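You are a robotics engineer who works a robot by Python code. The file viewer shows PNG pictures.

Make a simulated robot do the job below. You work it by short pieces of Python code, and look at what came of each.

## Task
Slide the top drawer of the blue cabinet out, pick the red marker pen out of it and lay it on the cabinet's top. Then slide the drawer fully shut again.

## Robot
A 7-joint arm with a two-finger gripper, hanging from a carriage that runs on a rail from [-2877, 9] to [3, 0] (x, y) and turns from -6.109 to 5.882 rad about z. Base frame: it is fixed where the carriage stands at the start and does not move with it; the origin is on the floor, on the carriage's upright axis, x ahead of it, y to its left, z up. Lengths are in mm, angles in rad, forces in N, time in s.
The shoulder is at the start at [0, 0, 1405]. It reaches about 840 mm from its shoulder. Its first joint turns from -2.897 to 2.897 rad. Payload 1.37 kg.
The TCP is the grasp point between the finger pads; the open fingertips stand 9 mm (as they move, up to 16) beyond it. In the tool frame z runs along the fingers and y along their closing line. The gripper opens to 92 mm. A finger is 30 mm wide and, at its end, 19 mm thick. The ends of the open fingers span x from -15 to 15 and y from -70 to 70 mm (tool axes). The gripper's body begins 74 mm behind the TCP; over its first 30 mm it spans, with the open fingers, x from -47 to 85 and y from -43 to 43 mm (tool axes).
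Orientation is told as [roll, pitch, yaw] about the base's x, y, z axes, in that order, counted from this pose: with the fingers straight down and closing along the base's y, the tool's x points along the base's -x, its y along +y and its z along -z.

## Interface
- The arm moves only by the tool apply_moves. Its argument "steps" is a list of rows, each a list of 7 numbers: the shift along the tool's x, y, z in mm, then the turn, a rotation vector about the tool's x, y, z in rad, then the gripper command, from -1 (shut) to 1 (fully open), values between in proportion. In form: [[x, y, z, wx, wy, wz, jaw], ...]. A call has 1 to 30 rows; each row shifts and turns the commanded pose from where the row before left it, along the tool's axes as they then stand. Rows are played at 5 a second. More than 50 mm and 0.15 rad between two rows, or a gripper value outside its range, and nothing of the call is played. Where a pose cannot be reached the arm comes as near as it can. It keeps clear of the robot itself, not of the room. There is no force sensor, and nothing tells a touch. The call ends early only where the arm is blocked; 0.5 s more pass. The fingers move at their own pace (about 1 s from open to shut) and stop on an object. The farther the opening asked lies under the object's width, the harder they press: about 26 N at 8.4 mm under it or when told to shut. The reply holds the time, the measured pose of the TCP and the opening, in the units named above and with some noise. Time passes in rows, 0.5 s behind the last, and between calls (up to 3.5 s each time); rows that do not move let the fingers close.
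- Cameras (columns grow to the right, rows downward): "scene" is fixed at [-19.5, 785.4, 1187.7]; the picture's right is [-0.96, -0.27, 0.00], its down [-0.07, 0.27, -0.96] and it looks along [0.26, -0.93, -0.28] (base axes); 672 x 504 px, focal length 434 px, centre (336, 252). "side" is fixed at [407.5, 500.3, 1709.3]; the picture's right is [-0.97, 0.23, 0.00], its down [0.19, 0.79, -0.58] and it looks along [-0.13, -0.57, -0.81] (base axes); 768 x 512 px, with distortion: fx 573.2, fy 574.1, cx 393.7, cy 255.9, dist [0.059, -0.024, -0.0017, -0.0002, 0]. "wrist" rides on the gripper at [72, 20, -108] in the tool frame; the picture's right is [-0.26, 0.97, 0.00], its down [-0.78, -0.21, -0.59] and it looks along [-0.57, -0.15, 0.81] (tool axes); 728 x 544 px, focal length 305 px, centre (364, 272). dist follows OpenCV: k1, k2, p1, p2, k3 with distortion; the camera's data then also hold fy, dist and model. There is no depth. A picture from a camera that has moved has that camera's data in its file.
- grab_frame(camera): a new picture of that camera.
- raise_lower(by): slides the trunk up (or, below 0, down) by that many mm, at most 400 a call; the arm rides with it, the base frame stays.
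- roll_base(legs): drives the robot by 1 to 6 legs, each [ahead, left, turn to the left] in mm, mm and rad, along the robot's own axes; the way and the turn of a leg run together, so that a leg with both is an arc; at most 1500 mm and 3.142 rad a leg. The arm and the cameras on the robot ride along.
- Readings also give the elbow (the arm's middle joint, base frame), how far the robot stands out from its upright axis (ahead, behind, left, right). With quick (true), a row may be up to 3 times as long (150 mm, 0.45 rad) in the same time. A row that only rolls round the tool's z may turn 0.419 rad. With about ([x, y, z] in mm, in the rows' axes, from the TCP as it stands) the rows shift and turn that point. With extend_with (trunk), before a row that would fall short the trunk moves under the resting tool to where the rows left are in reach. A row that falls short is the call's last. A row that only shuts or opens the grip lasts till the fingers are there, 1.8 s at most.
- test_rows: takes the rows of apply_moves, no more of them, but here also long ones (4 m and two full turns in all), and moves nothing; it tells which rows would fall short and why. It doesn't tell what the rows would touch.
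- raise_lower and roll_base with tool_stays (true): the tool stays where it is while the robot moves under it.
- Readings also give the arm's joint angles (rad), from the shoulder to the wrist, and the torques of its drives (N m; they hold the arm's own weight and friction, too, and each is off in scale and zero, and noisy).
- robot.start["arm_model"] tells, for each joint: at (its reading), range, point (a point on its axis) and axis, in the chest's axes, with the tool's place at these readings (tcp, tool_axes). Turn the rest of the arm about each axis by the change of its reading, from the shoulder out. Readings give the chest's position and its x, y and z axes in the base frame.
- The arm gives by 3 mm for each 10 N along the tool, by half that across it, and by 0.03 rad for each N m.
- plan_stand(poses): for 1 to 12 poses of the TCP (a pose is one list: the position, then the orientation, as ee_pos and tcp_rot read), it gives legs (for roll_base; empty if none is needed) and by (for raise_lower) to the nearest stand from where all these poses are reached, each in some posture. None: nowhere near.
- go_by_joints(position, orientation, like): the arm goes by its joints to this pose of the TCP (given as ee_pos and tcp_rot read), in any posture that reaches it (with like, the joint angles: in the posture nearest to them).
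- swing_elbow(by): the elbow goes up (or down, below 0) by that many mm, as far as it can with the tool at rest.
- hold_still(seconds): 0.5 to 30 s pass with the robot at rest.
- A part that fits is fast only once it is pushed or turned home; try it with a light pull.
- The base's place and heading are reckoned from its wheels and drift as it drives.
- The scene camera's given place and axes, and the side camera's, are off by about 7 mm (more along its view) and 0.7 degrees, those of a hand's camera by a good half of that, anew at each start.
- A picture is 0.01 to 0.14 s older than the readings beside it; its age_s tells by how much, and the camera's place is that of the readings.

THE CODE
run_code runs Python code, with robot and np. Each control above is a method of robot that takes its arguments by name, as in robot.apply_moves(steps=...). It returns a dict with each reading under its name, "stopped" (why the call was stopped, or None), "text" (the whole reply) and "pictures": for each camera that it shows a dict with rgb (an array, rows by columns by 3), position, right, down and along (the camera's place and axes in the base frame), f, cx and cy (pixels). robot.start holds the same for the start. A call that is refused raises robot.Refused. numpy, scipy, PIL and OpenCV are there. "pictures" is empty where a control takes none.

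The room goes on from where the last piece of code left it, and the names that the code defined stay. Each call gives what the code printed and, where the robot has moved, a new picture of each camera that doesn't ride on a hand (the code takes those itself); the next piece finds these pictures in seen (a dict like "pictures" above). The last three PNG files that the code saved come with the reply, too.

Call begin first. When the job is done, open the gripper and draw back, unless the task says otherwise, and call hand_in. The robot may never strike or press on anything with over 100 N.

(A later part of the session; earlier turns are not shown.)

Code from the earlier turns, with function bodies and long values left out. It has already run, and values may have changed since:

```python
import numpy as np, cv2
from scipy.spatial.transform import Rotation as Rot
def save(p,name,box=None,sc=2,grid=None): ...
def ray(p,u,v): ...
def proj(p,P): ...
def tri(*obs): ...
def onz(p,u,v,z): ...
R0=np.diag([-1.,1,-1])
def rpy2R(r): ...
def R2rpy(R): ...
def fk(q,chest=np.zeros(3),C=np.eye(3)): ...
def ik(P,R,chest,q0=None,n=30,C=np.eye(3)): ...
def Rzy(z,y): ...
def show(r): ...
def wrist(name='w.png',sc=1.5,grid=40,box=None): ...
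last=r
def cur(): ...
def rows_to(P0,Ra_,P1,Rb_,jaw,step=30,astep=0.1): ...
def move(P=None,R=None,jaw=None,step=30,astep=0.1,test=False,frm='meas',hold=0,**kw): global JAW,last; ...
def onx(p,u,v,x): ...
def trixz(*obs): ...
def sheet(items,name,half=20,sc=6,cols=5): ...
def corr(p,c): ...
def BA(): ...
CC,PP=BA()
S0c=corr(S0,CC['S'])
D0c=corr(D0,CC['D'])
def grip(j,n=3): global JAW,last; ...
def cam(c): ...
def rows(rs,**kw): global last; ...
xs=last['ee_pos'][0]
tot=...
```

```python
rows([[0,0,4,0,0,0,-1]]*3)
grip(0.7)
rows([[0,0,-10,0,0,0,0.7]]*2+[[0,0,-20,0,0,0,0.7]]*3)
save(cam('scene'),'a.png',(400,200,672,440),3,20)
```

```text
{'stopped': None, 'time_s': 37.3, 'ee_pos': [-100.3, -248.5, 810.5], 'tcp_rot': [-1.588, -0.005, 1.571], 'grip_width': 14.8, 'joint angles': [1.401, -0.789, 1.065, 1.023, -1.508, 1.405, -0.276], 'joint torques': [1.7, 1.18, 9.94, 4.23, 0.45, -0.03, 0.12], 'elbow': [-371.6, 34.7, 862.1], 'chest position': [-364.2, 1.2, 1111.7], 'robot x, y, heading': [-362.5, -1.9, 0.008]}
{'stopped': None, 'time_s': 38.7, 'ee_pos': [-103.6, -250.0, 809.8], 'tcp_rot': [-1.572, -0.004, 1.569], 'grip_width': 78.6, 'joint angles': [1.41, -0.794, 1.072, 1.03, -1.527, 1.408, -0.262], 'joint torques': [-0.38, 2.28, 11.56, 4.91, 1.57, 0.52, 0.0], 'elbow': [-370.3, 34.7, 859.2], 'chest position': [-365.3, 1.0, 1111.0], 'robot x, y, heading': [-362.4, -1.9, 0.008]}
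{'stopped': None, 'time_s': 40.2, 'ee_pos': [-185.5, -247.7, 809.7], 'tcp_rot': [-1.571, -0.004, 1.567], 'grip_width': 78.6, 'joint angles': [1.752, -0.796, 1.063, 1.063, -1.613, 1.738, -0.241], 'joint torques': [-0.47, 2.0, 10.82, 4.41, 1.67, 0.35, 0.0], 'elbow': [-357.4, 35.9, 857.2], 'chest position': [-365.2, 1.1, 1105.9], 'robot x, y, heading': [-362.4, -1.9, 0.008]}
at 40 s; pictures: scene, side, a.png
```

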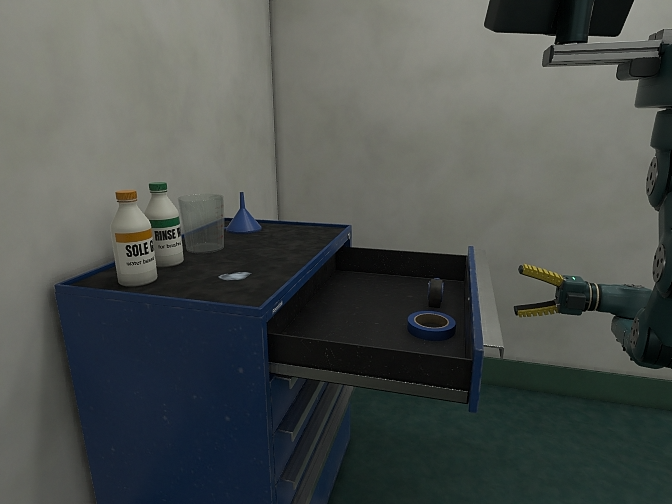

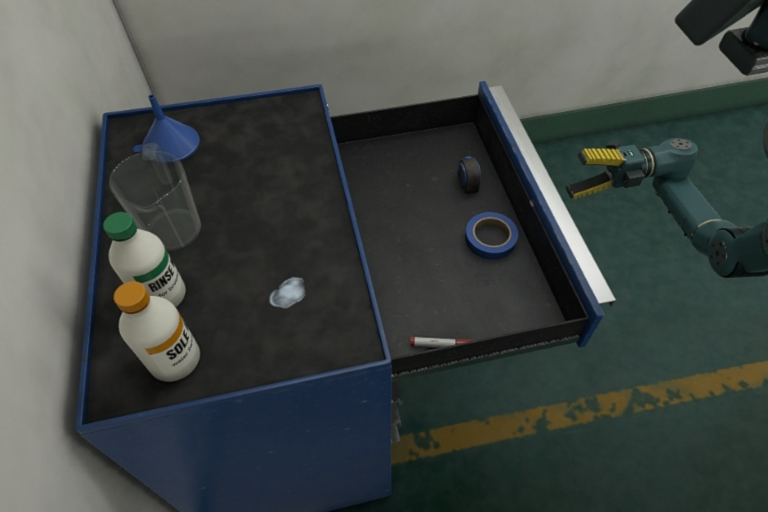

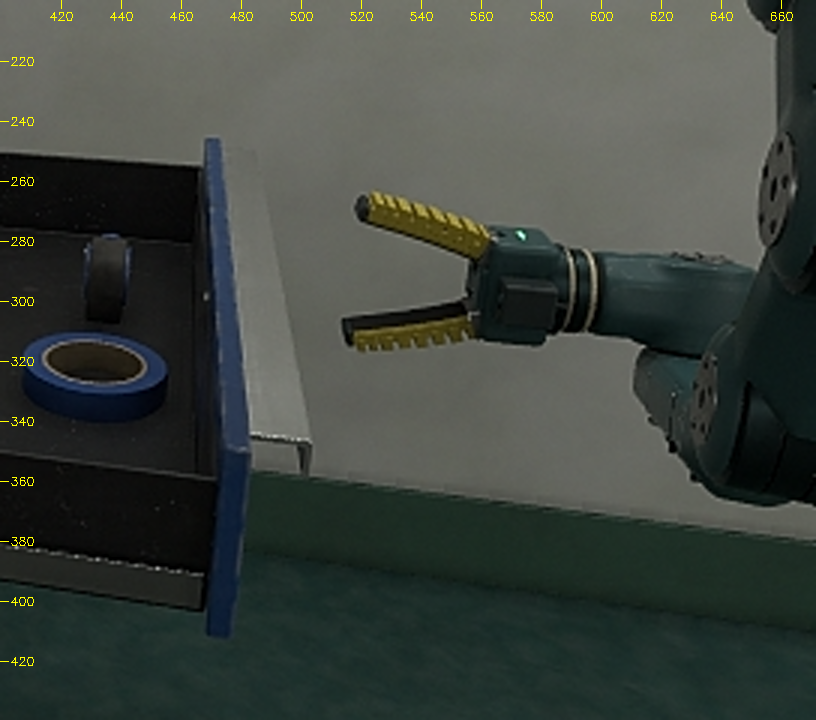

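```python
S1=corr(cam('scene'),CC['S']);D1=corr(cam('side'),CC['D'])
print('far floor corner',tri((S1,463.5,280.5),(D1,473,122)))
print('far wall top',tri((S1,467,255.5),(D1,478,94)))
print('near wall top',tri((S1,471,358.5),(D1,587,317)))
print('tape top',tri((S1,431.5,319.5),(D1,491.5,231.5)))
print('marker ends',onz(D1,410,341,722),onz(D1,473,341,722))
r=robot.raise_lower(by=300); last=r; show(r)
Rd=R0.copy()
for ch in ([-100,0,1300],[-150,0,1250],[-60,0,1350]):
  for P in ([215,10,715],[215,10,950],[420,-200,865],[420,-200,950]):
    print(ch,P)
    for q in ik(np.array(P,float),Rd,np.array(ch,float),q0=[0,0,1,0.6,0,-1.5,0],n=3):
        print('   ',q, fk(q,np.array(ch,float))[2][[2,3]].round().ravel())
```

```text
far floor corner (array([ -59.2, -569.9,  706.9]), [1.4, 1.4])
far wall top (array([ -63.7, -577.4,  788.2]), [1.0, 1.0])
near wall top (array([-63.1,  70.4, 790.8]), [0.3, 0.3])
tape top (array([  18.6, -201. ,  730.8]), [1.1, 1.1])
marker ends [255.2  12.9 722. ] [137.1  39.6 722. ]
{'stopped': None, 'time_s': 44.2, 'ee_pos': [-183.5, -249.7, 1110.1], 'tcp_rot': [-1.57, -0.005, 1.569], 'grip_width': 78.6, 'joint angles': [1.751, -0.817, 1.105, 1.037, -1.614, 1.738, -0.244], 'joint torques': [-0.57, 1.52, 11.16, 4.65, 1.75, 0.36, 0.04], 'elbow': [-358.0, 35.1, 1158.8], 'chest position': [-365.6, 1.1, 1401.6], 'robot x, y, heading': [-362.4, -1.9, 0.008]}
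[-100, 0, 1300] [215, 10, 715]
    [-0.225 -0.465  0.951  0.852  0.    -1.338  0.224] [-168.  -16. 1161.  -67.    8. 1039.]
[-100, 0, 1300] [215, 10, 950]
    [-0.225 -0.672  1.375  1.304  0.    -2.007  0.224] [-195.  -22. 1178.  -70.    7. 1082.]
[-100, 0, 1300] [420, -200, 865]
    [ 0.259  0.844  0.117  0.564  0.    -1.526 -0.259] [  13.  -30. 1196.  156.  -68. 1136.]
    [ 0.259  1.526 -0.454  0.035  0.    -1.108 -0.259] [  51.  -40. 1293.  199.  -79. 1249.]
[-100, 0, 1300] [420, -200, 950]
    [ 0.259  0.716  0.503  0.51   0.    -1.73  -0.259] [  -1.  -26. 1182.  152.  -67. 1162.]
[-150, 0, 1250] [215, 10, 715]
    [-0.194 -0.348  1.062  0.734  0.    -1.448  0.193] [-202.  -10. 1104.  -76.   15. 1009.]
[-150, 0, 1250] [215, 10, 950]
    [-0.194 -0.504  1.653  0.858  0.    -2.007  0.193] [-224.  -14. 1114.  -70.   16. 1082.]
[-150, 0, 1250] [420, -200, 865]
[-150, 0, 1250] [420, -200, 950]
    [ 0.237  1.28  -0.049  0.414  0.    -1.645 -0.237] [  -5.  -35. 1205.  149.  -72. 1186.]
[-60, 0, 1350] [215, 10, 715]
    [-0.258 -0.386  0.543  1.115  0.    -1.273  0.257] [-117.  -15. 1206.  -60.    0. 1057.]
[-60, 0, 1350] [215, 10, 950]
    [-0.258 -0.771  1.157  1.531  0.    -1.918  0.258] [-165.  -28. 1238.  -77.   -4. 1107.]
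[-60, 0, 1350] [420, -200, 865]
    [ 0.278  0.599  0.263  0.628  0.    -1.49  -0.279] [  24.  -24. 1221.  160.  -63. 1146.]
[-60, 0, 1350] [420, -200, 950]
    [ 0.278  0.442  0.706  0.529  0.    -1.677 -0.278] [   4.  -18. 1209.  155.  -61. 1177.]
at 44 s; pictures: scene, side
```

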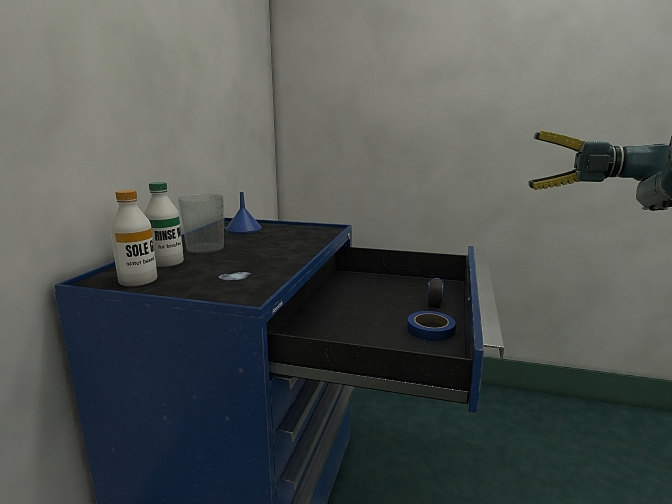

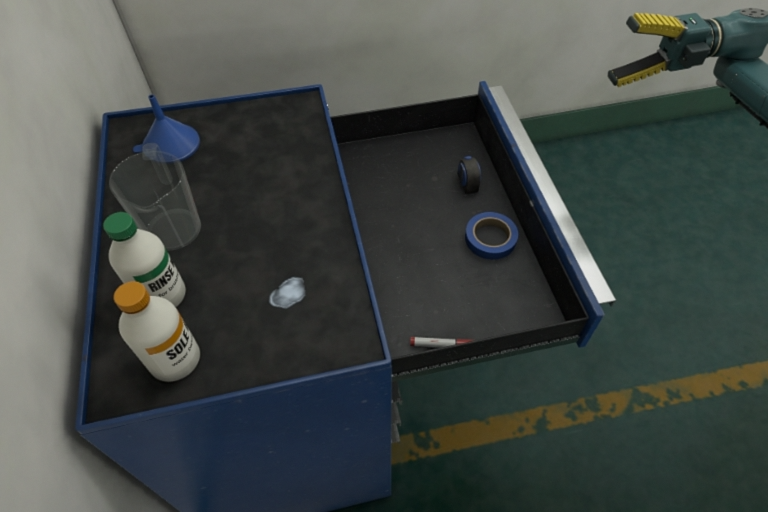

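```python
ch=np.array(last['chest position'])
qs=ik(np.array([-60,-60,1060.]),Rd,ch,q0=[0,-0.5,1.2,1.2,0,-1.9,0],n=3)
for q in qs: print(q)
r=robot.go_by_joints(position=[-60,-60,1060],orientation=[0,0,0],like=list(qs[0])); show(r); last=r
W6=wrist(sc=1.2)
```

```text
[ 0.002 -0.722  1.451  1.278  0.    -2.007 -0.002]
{'stopped': None, 'time_s': 50.0, 'ee_pos': [-59.6, -60.2, 1059.9], 'tcp_rot': [-0.001, -0.002, -0.003], 'grip_width': 78.6, 'joint angles': [0.009, -0.564, 1.124, 1.466, 0.0, -2.026, 0.0], 'joint torques': [-0.59, 3.71, 12.48, 4.93, -1.03, 0.09, 0.03], 'elbow': [-334.3, 1.8, 1183.9], 'chest position': [-365.8, 1.5, 1431.4], 'robot x, y, heading': [-362.4, -1.9, 0.008]}
at 50 s; pictures: scene, side, w.png
```

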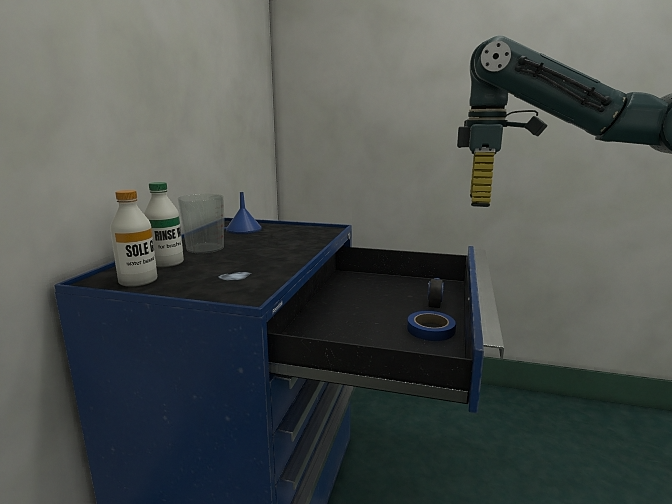

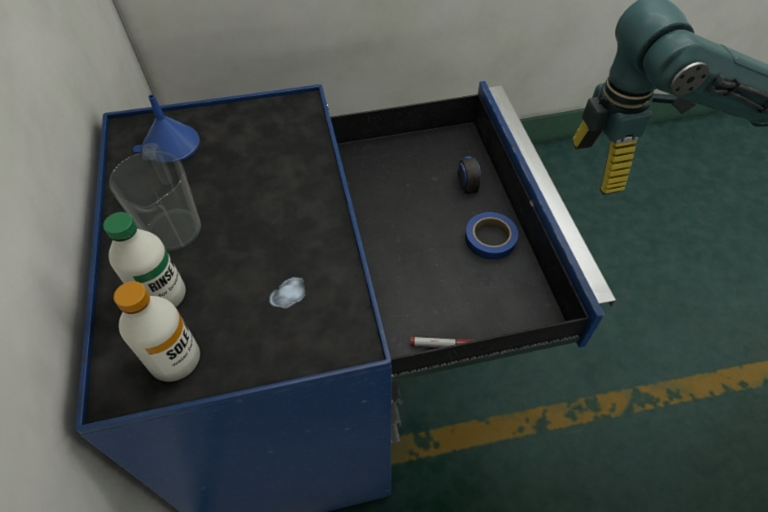

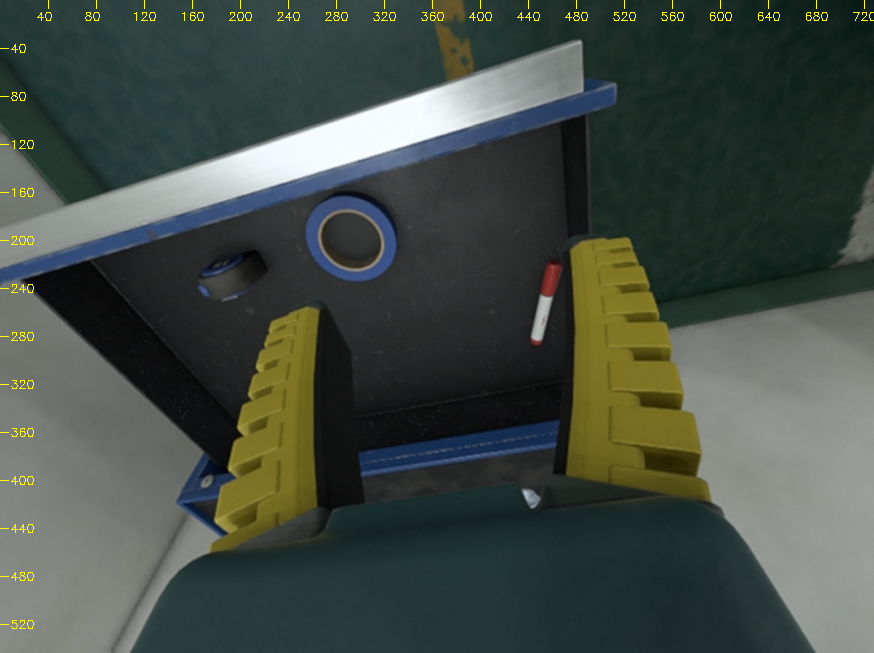

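```python
r=robot.roll_base(legs=[[255,0,0]]); show(r); last=r
r=robot.raise_lower(by=-110); show(r); last=r
W7=wrist('a.png',sc=1.2)
move([190,0,850],Rd,step=25)
W8=wrist('b.png',sc=2)
```

```text
{'stopped': None, 'time_s': 52.0, 'ee_pos': [191.6, -62.5, 1059.7], 'tcp_rot': [-0.001, -0.002, -0.003], 'grip_width': 78.6, 'joint angles': [0.009, -0.564, 1.124, 1.466, 0.0, -2.026, -0.002], 'joint torques': [-0.07, 3.71, 12.97, 5.05, -1.04, 0.08, 0.02], 'elbow': [-84.3, 0.5, 1185.4], 'chest position': [-113.9, -0.0, 1431.0], 'robot x, y, heading': [-111.5, 1.9, 0.005]}
{'stopped': None, 'time_s': 53.9, 'ee_pos': [191.5, -62.4, 949.9], 'tcp_rot': [-0.001, -0.002, -0.003], 'grip_width': 78.6, 'joint angles': [0.009, -0.56, 1.115, 1.473, 0.0, -2.028, -0.002], 'joint torques': [-0.11, 4.18, 12.57, 4.57, -1.02, 0.02, 0.0], 'elbow': [-80.7, 0.2, 1073.9], 'chest position': [-114.0, 0.7, 1323.0], 'robot x, y, heading': [-111.9, 1.8, -0.002]}
{'stopped': None, 'time_s': 56.0, 'ee_pos': [188.1, 2.2, 849.5], 'tcp_rot': [-0.001, -0.002, -0.003], 'grip_width': 78.6, 'joint angles': [-0.204, -0.579, 0.939, 1.363, 0.0, -1.724, 0.211], 'joint torques': [-0.51, 3.49, 12.0, 5.17, -1.14, 0.04, 0.05], 'elbow': [-111.8, 1.3, 1063.3], 'chest position': [-113.5, -0.0, 1326.8], 'robot x, y, heading': [-111.9, 1.8, -0.002]}
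at 56 s; pictures: scene, side, a.png, b.png
```

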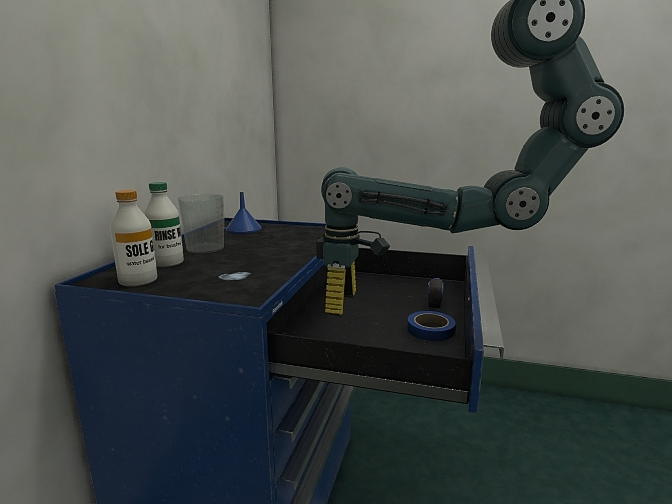

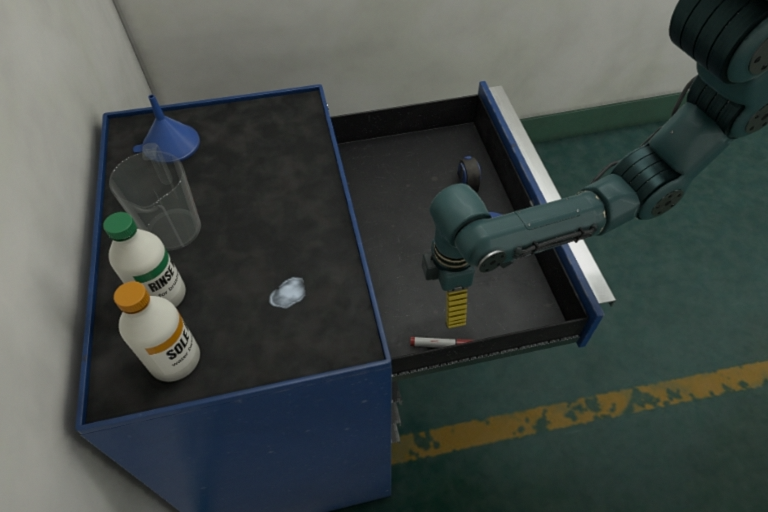

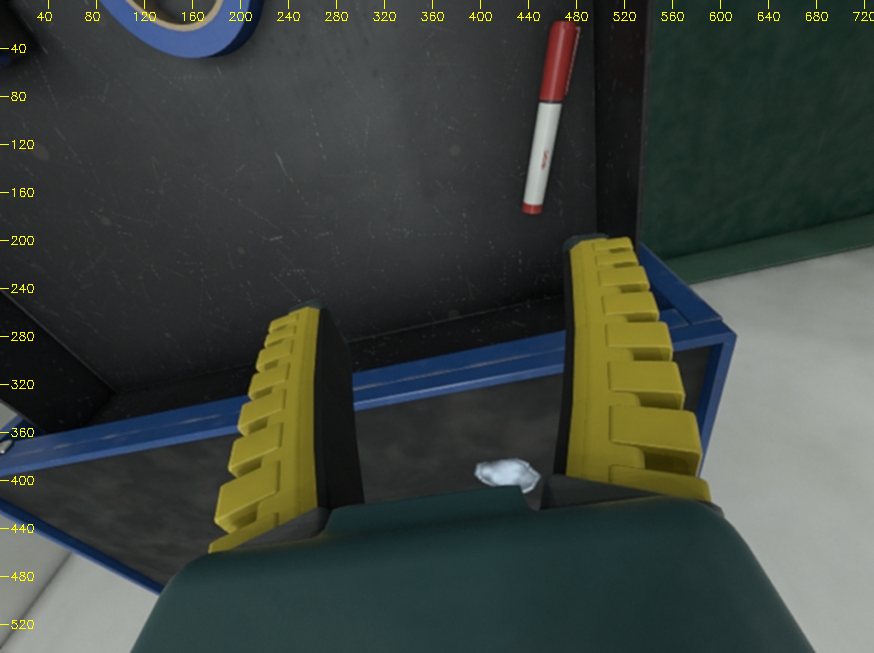

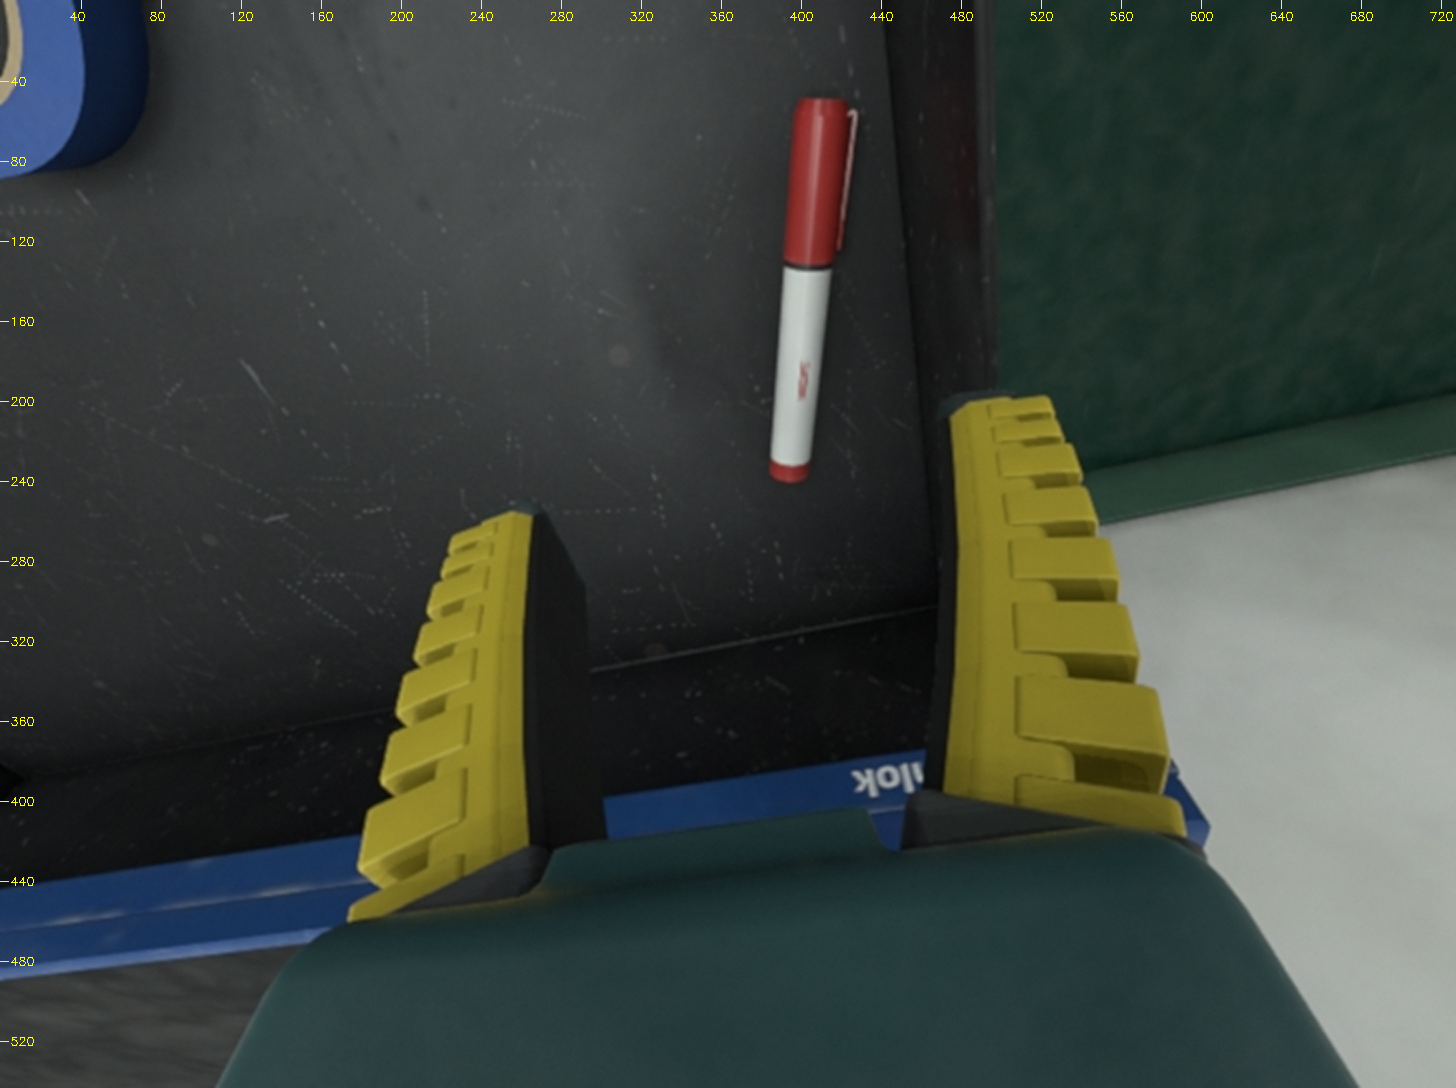

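```python
W6c,W7c,W8c=[corr(w,CC['W']) for w in (W6,W7,W8)]
def marker_pts(p,box):
    im=p['rgb'].astype(float);x0,y0,x1,y1=box
    red=(im[...,0]>1.8*im[...,1])&(im[...,0]>70)
    m=np.zeros_like(red);m[y0:y1,x0:x1]=red[y0:y1,x0:x1]
    n,l,st,ce=cv2.connectedComponentsWithStats(m.astype(np.uint8))
    return [(st[i].tolist(),ce[i].round(1)) for i in range(1,n) if st[i,4]>8]
for w in (W6,W7,W8): print(marker_pts(w,(370,0,500,300)))
sheet([('6a',W6,461.5,218),('6b',W6,446,286),('7a',W7,469.5,19),('7b',W7,442.5,175),('8a',W8,410.5,50),('8b',W8,393.5,237),('6m',W6,456,245),('7m',W7,457.5,84),('8m',W8,403.3,131.5),('Db',D1,411,341),('Dm',D1,455,341.5)],'a.png',half=20,sc=5,cols=4)
print('cap end',tri((W6c,461.5,218),(W7c,469.5,19),(W8c,410.5,50)))
print('tail',tri((W6c,446,286),(W7c,442.5,175),(W8c,393.5,237),(D1,411,341)))
print('joint top',tri((W6c,456,245),(W7c,457.5,84),(W8c,403.3,131.5),(D1,455,341.5)))
print('floor/wall',[onz(W8c,u,v,707) for u,v in [(441,0),(458,200)]],[onz(W7c,u,v,707) for u,v in [(494,10),(497,190)]])
print('wall top in/out',[onz(W8c,u,v,790) for u,v in [(487,0),(491,190),(496,0),(498,190)]],[onz(W7c,u,v,790) for u,v in [(537,10),(532,190)]])
print('cab corner',tri((W7c,613,279.5),(S0c,261.5,307.5),(D0c,390,360)),PP['A'])
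```

```text
[([451, 219, 17, 27, 307], array([458.5, 232.3])), ([442, 283, 9, 5, 23], array([446. , 285.3]))]
[([450, 17, 31, 67, 1257], array([464.7,  50.9])), ([435, 170, 16, 9, 95], array([442.4, 173.9]))]
[([392, 49, 32, 84, 1984], array([407.1,  91.2])), ([385, 231, 18, 10, 133], array([393.2, 236.2]))]
cap end (array([126.9,  46.6, 713.1]), [1.7, 0.6, 1.6])
tail (array([254.3,   8.4, 719.5]), [2.6, 0.8, 2.0, 3.7])
joint top (array([171.2,  32. , 720.3]), [1.9, 1.5, 0.9, 0.5])
floor/wall [array([107.5,  67.8, 707. ]), array([239.5,  66.5, 707. ])] [array([127. ,  68.9, 707. ]), array([294.2,  69.4, 707. ])]
wall top in/out [array([115.8,  68.7, 790. ]), array([197.1,  68.3, 790. ]), array([116.7,  72.2, 790. ]), array([198.1,  72. , 790. ])] [array([133.3,  68.7, 790. ]), array([261.1,  72.1, 790. ])]
cab corner (array([316.5, 106.5, 860.3]), [1.8, 1.7, 0.3]) [315.923 106.466 858.605]
at 56 s; pictures: a.png
```

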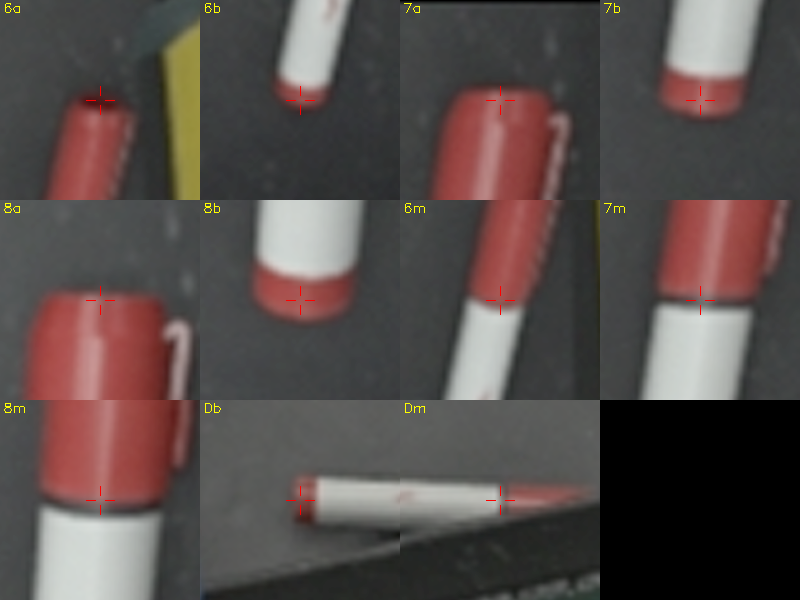

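```python
yaw=np.arctan2(-38,128)
Rg=rpy2R([0,0,yaw])
move([217,19.8,840],Rg,jaw=-0.75,hold=3)
Wa=wrist('a.png',sc=3,box=(220,160,600,460),grid=20); La=last
grip(-0.25)
Wb=wrist('b.png',sc=3,box=(220,160,600,460),grid=20); Lb=last
def tool_pt(p,L,u,v,x=15):
    pc=corr(p,CC['W']);o,d=ray(pc,u,v);R=rpy2R(L['tcp_rot']);o=R.T@(o-np.array(L['ee_pos']));d=R.T@d
    return (o+d*(x-o[0])/d[0]).round(1)
print(robot.grab_frame(camera='wrist').keys())
```

```text
{'stopped': None, 'time_s': 57.3, 'ee_pos': [218.0, 18.8, 839.3], 'tcp_rot': [-0.002, 0.003, -0.289], 'grip_width': 12.3, 'joint angles': [-0.239, -0.442, 0.899, 1.239, -0.002, -1.7, 0.531], 'joint torques': [0.17, 4.07, 12.78, 5.08, -1.08, 0.03, -0.06], 'elbow': [-81.8, 9.6, 1060.5], 'chest position': [-113.4, -0.0, 1326.8], 'robot x, y, heading': [-111.9, 1.8, -0.002]}
{'stopped': None, 'time_s': 58.3, 'ee_pos': [217.9, 18.8, 839.3], 'tcp_rot': [-0.001, 0.002, -0.288], 'grip_width': 35.6, 'joint angles': [-0.239, -0.442, 0.899, 1.239, -0.002, -1.7, 0.531], 'joint torques': [-0.16, 4.62, 12.86, 5.02, -1.12, 0.01, 0.0], 'elbow': [-81.0, 8.5, 1061.4], 'chest position': [-113.4, -0.0, 1326.8], 'robot x, y, heading': [-111.9, 1.8, -0.002]}
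dict_keys(['stopped', 'text', 'taken', 'pictures'])
at 58 s; pictures: scene, side, a.png, b.png
```

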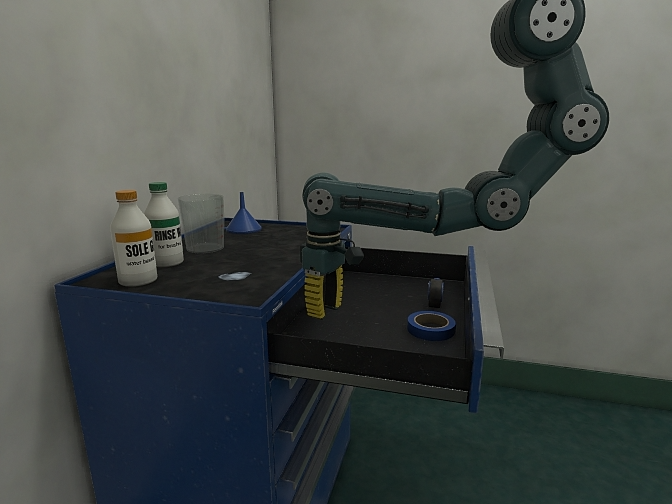

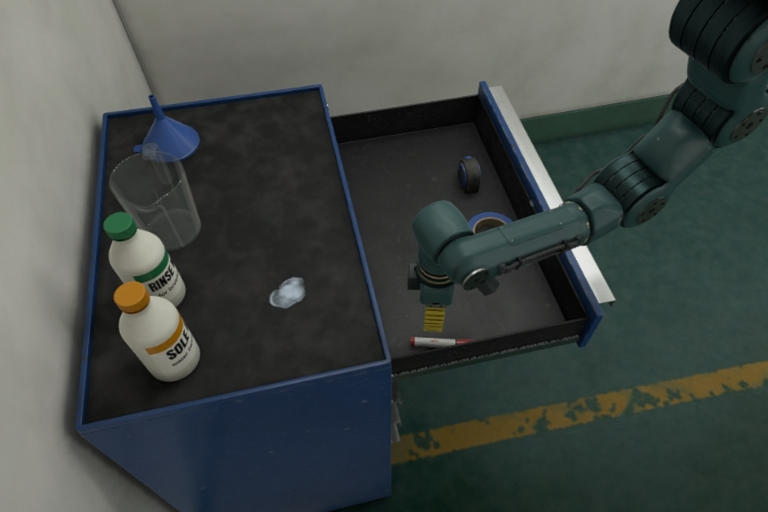

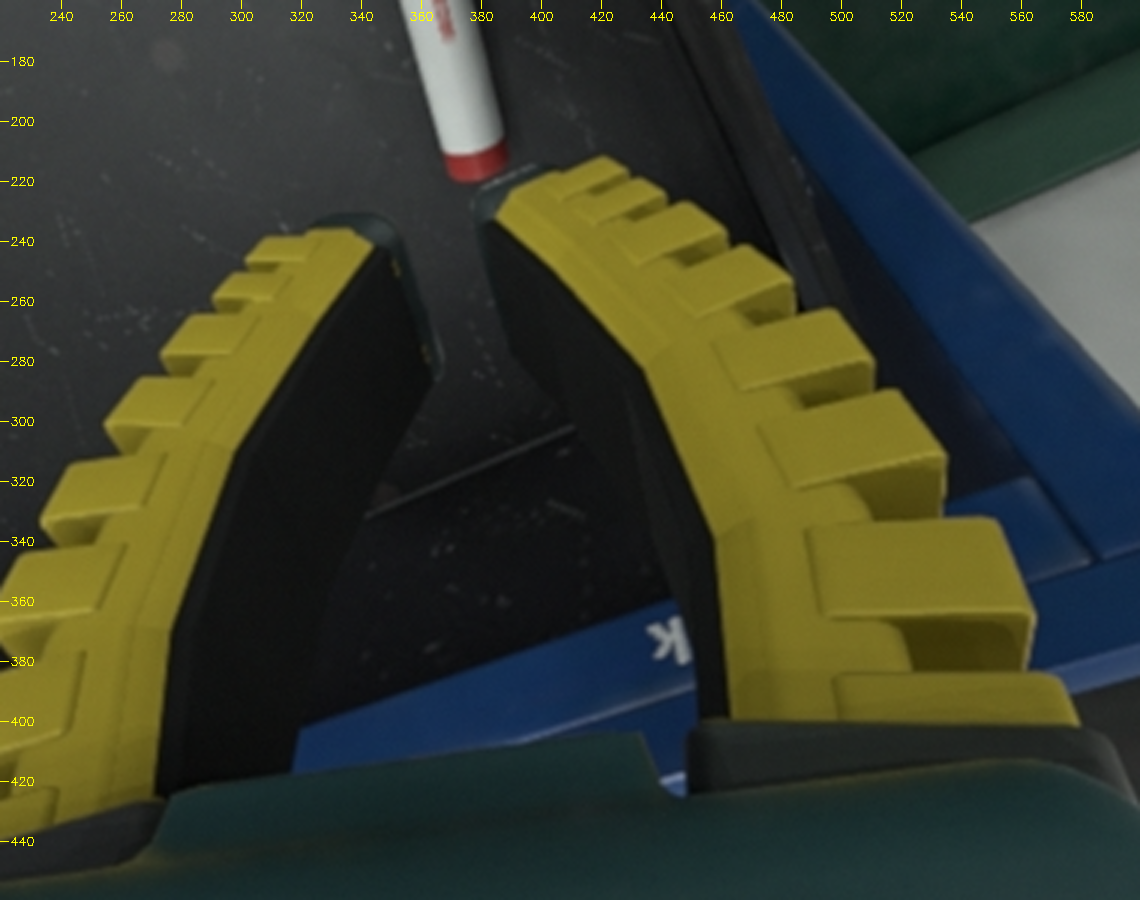

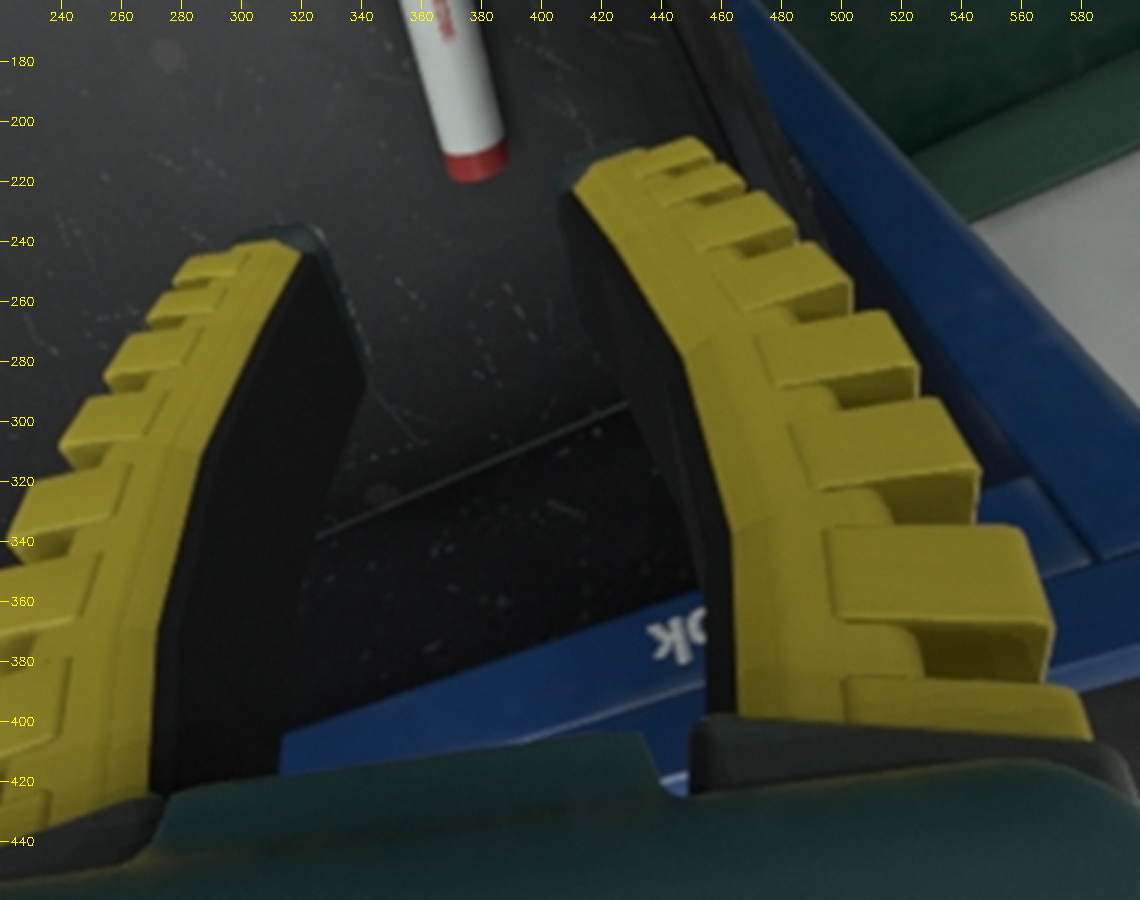

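```python
print('open 12: right outer',[tool_pt(Wa,La,*uv) for uv in [(398,214),(421,211.5),(450,226),(470,241),(498,262),(518,290),(552,332),(564,362),(579,400)]])
print('   right inner',[tool_pt(Wa,La,*uv) for uv in [(379,222),(378,232),(428,284),(452,340),(454,398)]])
print('   left inner',[tool_pt(Wa,La,*uv) for uv in [(347,232),(351,241),(303,311),(282,370),(277,424)]])
print('   left outer',[tool_pt(Wa,La,*uv) for uv in [(326,232),(301,246),(273,278),(254,301),(233,333)]])
print('open 36: right outer',[tool_pt(Wb,Lb,*uv) for uv in [(428,207),(452,205),(473,223),(491,240),(515,263),(532,292),(561,335),(571,367),(583,405)]])
print('   right inner',[tool_pt(Wb,Lb,*uv) for uv in [(408,213),(406,223),(442,280),(457,338)]])
print('   left inner',[tool_pt(Wb,Lb,*uv) for uv in [(322,235),(327,243),(293,313),(279,370)]])
Wbc=corr(Wb,CC['W']);Wb_=Wbc
save(Wb,'a.png',(260,0,560,300),3,20)
print(marker_pts(Wb,(300,0,420,240)))
```

```text
open 12: right outer [array([15. , 15.6,  8.7]), array([15. , 24.6,  6.2]), array([15. , 32.4, -9.7]), array([ 15. ,  36.1, -21.5]), array([ 15. ,  40.2, -34.7]), array([ 15. ,  40.8, -47. ]), array([ 15. ,  42.2, -61. ]), array([ 15. ,  41. , -68.3]), array([ 15. ,  39.7, -75.8])]
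   right inner [array([15. ,  7.6,  5.7]), array([15. ,  6.9, -2.2]), array([ 15. ,  20.1, -38.1]), array([ 15. ,  22.1, -58.8]), array([ 15. ,  19.5, -72.4])]
   left inner [array([15. , -5.8,  3.7]), array([15. , -3.8, -4.3]), array([ 15. , -17.1, -39. ]), array([ 15. , -19. , -59.2]), array([ 15. , -16.9, -72.8])]
   left outer [array([ 15. , -15.2,   8. ]), array([ 15. , -25.2,   1. ]), array([ 15. , -32.5, -17.9]), array([ 15. , -36.4, -29.2]), array([ 15. , -38.8, -42.7])]
open 36: right outer [array([15. , 27.7,  8.5]), array([15. , 36.4,  5.3]), array([ 15. ,  39.8, -11.3]), array([ 15. ,  41.8, -23.5]), array([ 15. ,  43.9, -36.7]), array([ 15. ,  43.3, -48.7]), array([ 15. ,  43.3, -62.2]), array([ 15. ,  41.5, -69.6]), array([ 15. ,  39.8, -76.8])]
   right inner [array([15. , 19.5,  7.4]), array([15. , 17.9, -0.4]), array([ 15. ,  24.1, -37.7]), array([ 15. ,  23.3, -58.6])]
   left inner [array([ 15. , -16.8,   6.1]), array([ 15. , -13.8,  -1.6]), array([ 15. , -20.3, -39.2]), array([ 15. , -19.8, -59.2])]
[([313, 3, 45, 98, 2123], array([335.2,  50.3])), ([358, 77, 4, 8, 10], array([359.2,  81.1])), ([369, 209, 18, 12, 142], array([377.7, 214.9]))]
at 58 s; pictures: a.png
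```

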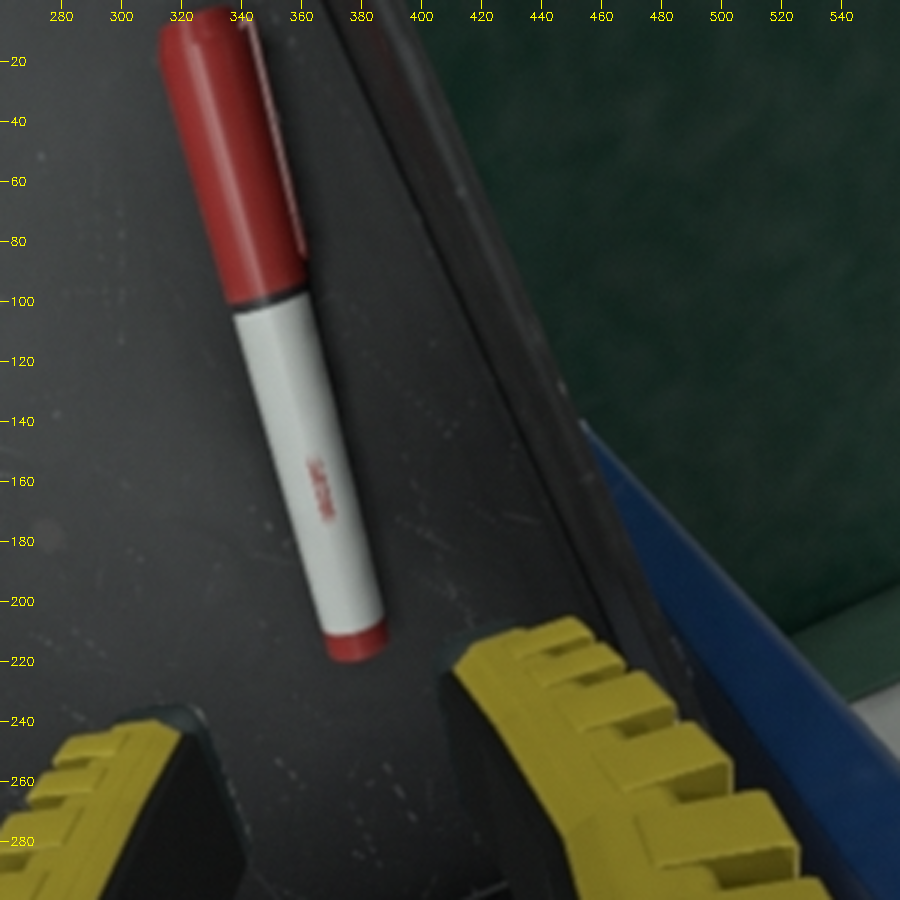

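```python
print('tail',tri((W7c,442.5,175),(W8c,393.5,237),(Wbc,378,216),(W6c,446,286)))
print('joint',tri((W6c,456,245),(W7c,457.5,84),(W8c,403.3,131.5),(Wbc,349,100)))
Rt=Rot.from_euler('z',yaw).as_matrix()@Rot.from_euler('x',0.08).as_matrix()@R0
print('tool z',Rt[:,2])
move([217,16,800],Rt,step=15)
move([217,17,765],Rt,step=10)
Wc=wrist('a.png',sc=2); Lc=last; Wcc=corr(Wc,CC['W'])
print(marker_pts(Wc,(250,0,420,300)))
```

```text
tail (array([251.1,   7.1, 725.5]), [1.1, 1.2, 0.9, 1.0])
joint (array([171.7,  31.8, 719.8]), [2.1, 1.1, 0.9, 0.6])
tool z [ 0.023  0.077 -0.997]
{'stopped': None, 'time_s': 59.4, 'ee_pos': [216.7, 16.3, 802.8], 'tcp_rot': [0.087, 0.003, -0.288], 'grip_width': 35.6, 'joint angles': [-0.176, -0.431, 0.829, 1.199, 0.077, -1.562, 0.469], 'joint torques': [0.39, 3.97, 12.15, 5.13, -0.89, 0.16, -0.03], 'elbow': [-87.3, 4.5, 1056.7], 'chest position': [-113.5, -0.1, 1326.8], 'robot x, y, heading': [-111.9, 1.8, -0.002]}
{'stopped': None, 'time_s': 60.6, 'ee_pos': [217.2, 16.1, 762.8], 'tcp_rot': [0.078, -0.003, -0.288], 'grip_width': 35.6, 'joint angles': [-0.182, -0.368, 0.747, 1.107, 0.07, -1.449, 0.464], 'joint torques': [-0.42, 4.12, 12.32, 5.04, -1.01, 0.17, 0.07], 'elbow': [-83.0, 6.9, 1048.5], 'chest position': [-113.4, -0.0, 1326.8], 'robot x, y, heading': [-111.9, 1.8, -0.002]}
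[([279, 0, 55, 123, 1885], array([306. ,  60.9])), ([303, 0, 50, 118, 2409], array([328.8,  55.4])), ([350, 84, 7, 17, 21], array([352.6,  92.8])), ([367, 264, 24, 14, 216], array([378.9, 271. ]))]
at 61 s; pictures: scene, side, a.png
```

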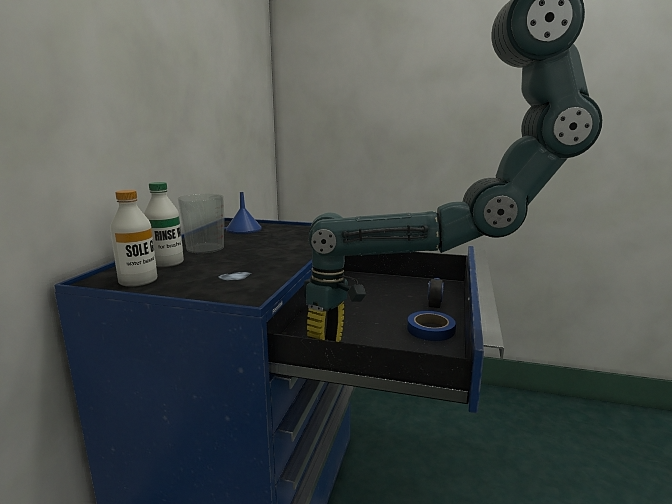

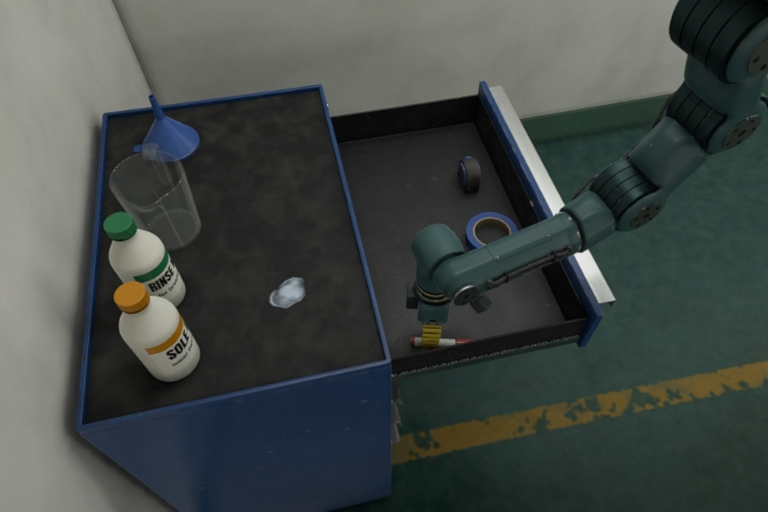

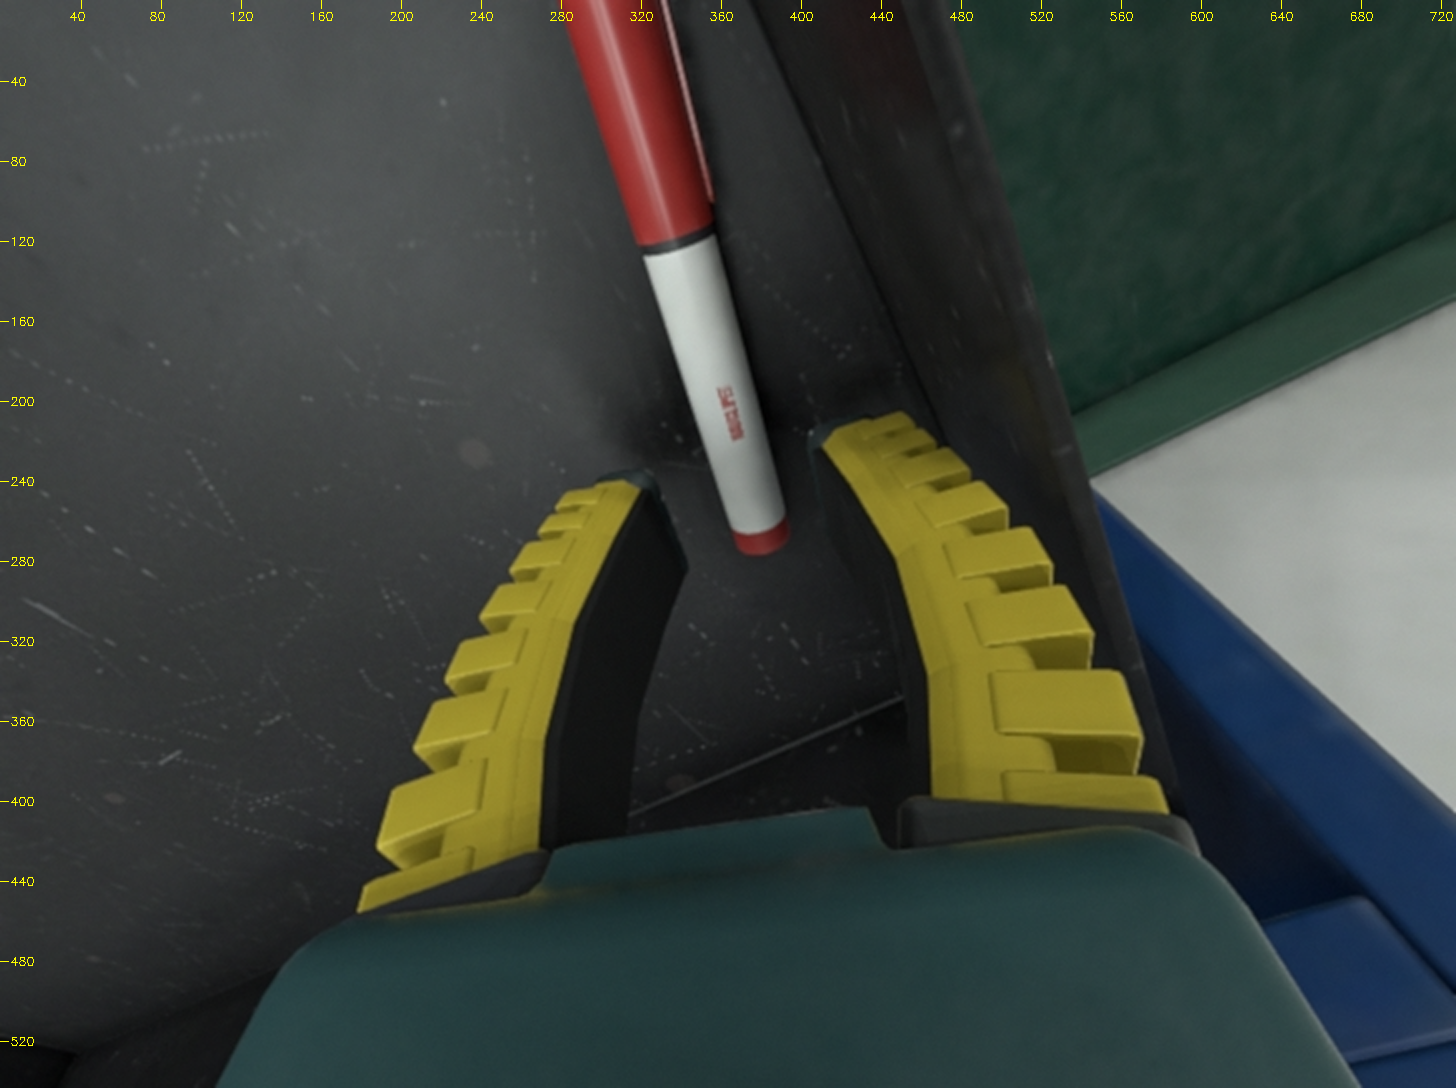

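```python
print('floor spot',tri((W8c,309,177),(Wbc,276,177),(Wcc,236,225.5),(W7c,380,125)))
print('print',tri((W8c,401.5,189.5),(Wbc,366.5,162.5),(Wcc,364.5,205.5),(W7c,454,133)))
print('joint',tri((W7c,457.5,84),(W8c,403.3,131.5),(Wbc,349,100),(Wcc,338.5,122)))
for z in (715,717,719):
    a=onz(Wcc,321,127,z);b=onz(Wcc,357,117,z);c=onz(Wcc,364.5,264,z);d=onz(Wcc,392.5,258,z)
    print(z,(a+b)/2,np.linalg.norm(a-b),(c+d)/2,np.linalg.norm(c-d))
```

```text
floor spot (array([187.8, -47.5, 710. ]), [1.1, 0.9, 0.4, 1.4])
print (array([210.5,  21.7, 727.5]), [1.0, 0.7, 0.1, 1.6])
joint (array([172.6,  31.2, 717.5]), [0.2, 1.0, 0.5, 1.6])
715 [174.65  31.   715.  ] 17.044940598312458 [250.85   8.1  715.  ] 17.42899882379938
717 [174.4  31.2 717. ] 16.823792675850473 [249.6    8.55 717.  ] 17.112860660918155
719 [174.1  31.4 719. ] 16.633700730745392 [248.35   9.05 719.  ] 16.890825912311094
at 61 s; pictures: none, as the robot has not moved
```

```python
move([209,19,738],Rt,step=8)
move([209,19,724.5],Rt,step=4)
Wd=wrist('a.png',sc=3,box=(220,100,600,440),grid=20); Ld=last
save(cam('side'),'b.png',(380,270,520,380),6,20)
```

```text
{'stopped': None, 'time_s': 61.9, 'ee_pos': [209.6, 19.8, 738.7], 'tcp_rot': [0.078, -0.003, -0.288], 'grip_width': 35.6, 'joint angles': [-0.197, -0.356, 0.698, 1.068, 0.07, -1.372, 0.475], 'joint torques': [0.21, 3.96, 11.85, 4.96, -1.0, 0.01, -0.04], 'elbow': [-84.7, 4.9, 1045.3], 'chest position': [-113.4, -0.0, 1326.8], 'robot x, y, heading': [-111.9, 1.8, -0.002]}
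{'stopped': None, 'time_s': 62.9, 'ee_pos': [209.4, 18.6, 724.1], 'tcp_rot': [0.078, -0.003, -0.288], 'grip_width': 35.6, 'joint angles': [-0.194, -0.33, 0.665, 1.031, 0.07, -1.33, 0.468], 'joint torques': [0.05, 4.19, 11.54, 4.81, -1.04, 0.34, 0.01], 'elbow': [-82.5, 4.8, 1042.1], 'chest position': [-113.5, -0.0, 1326.8], 'robot x, y, heading': [-111.9, 1.8, -0.002]}
at 63 s; pictures: scene, side, a.png, b.png
```

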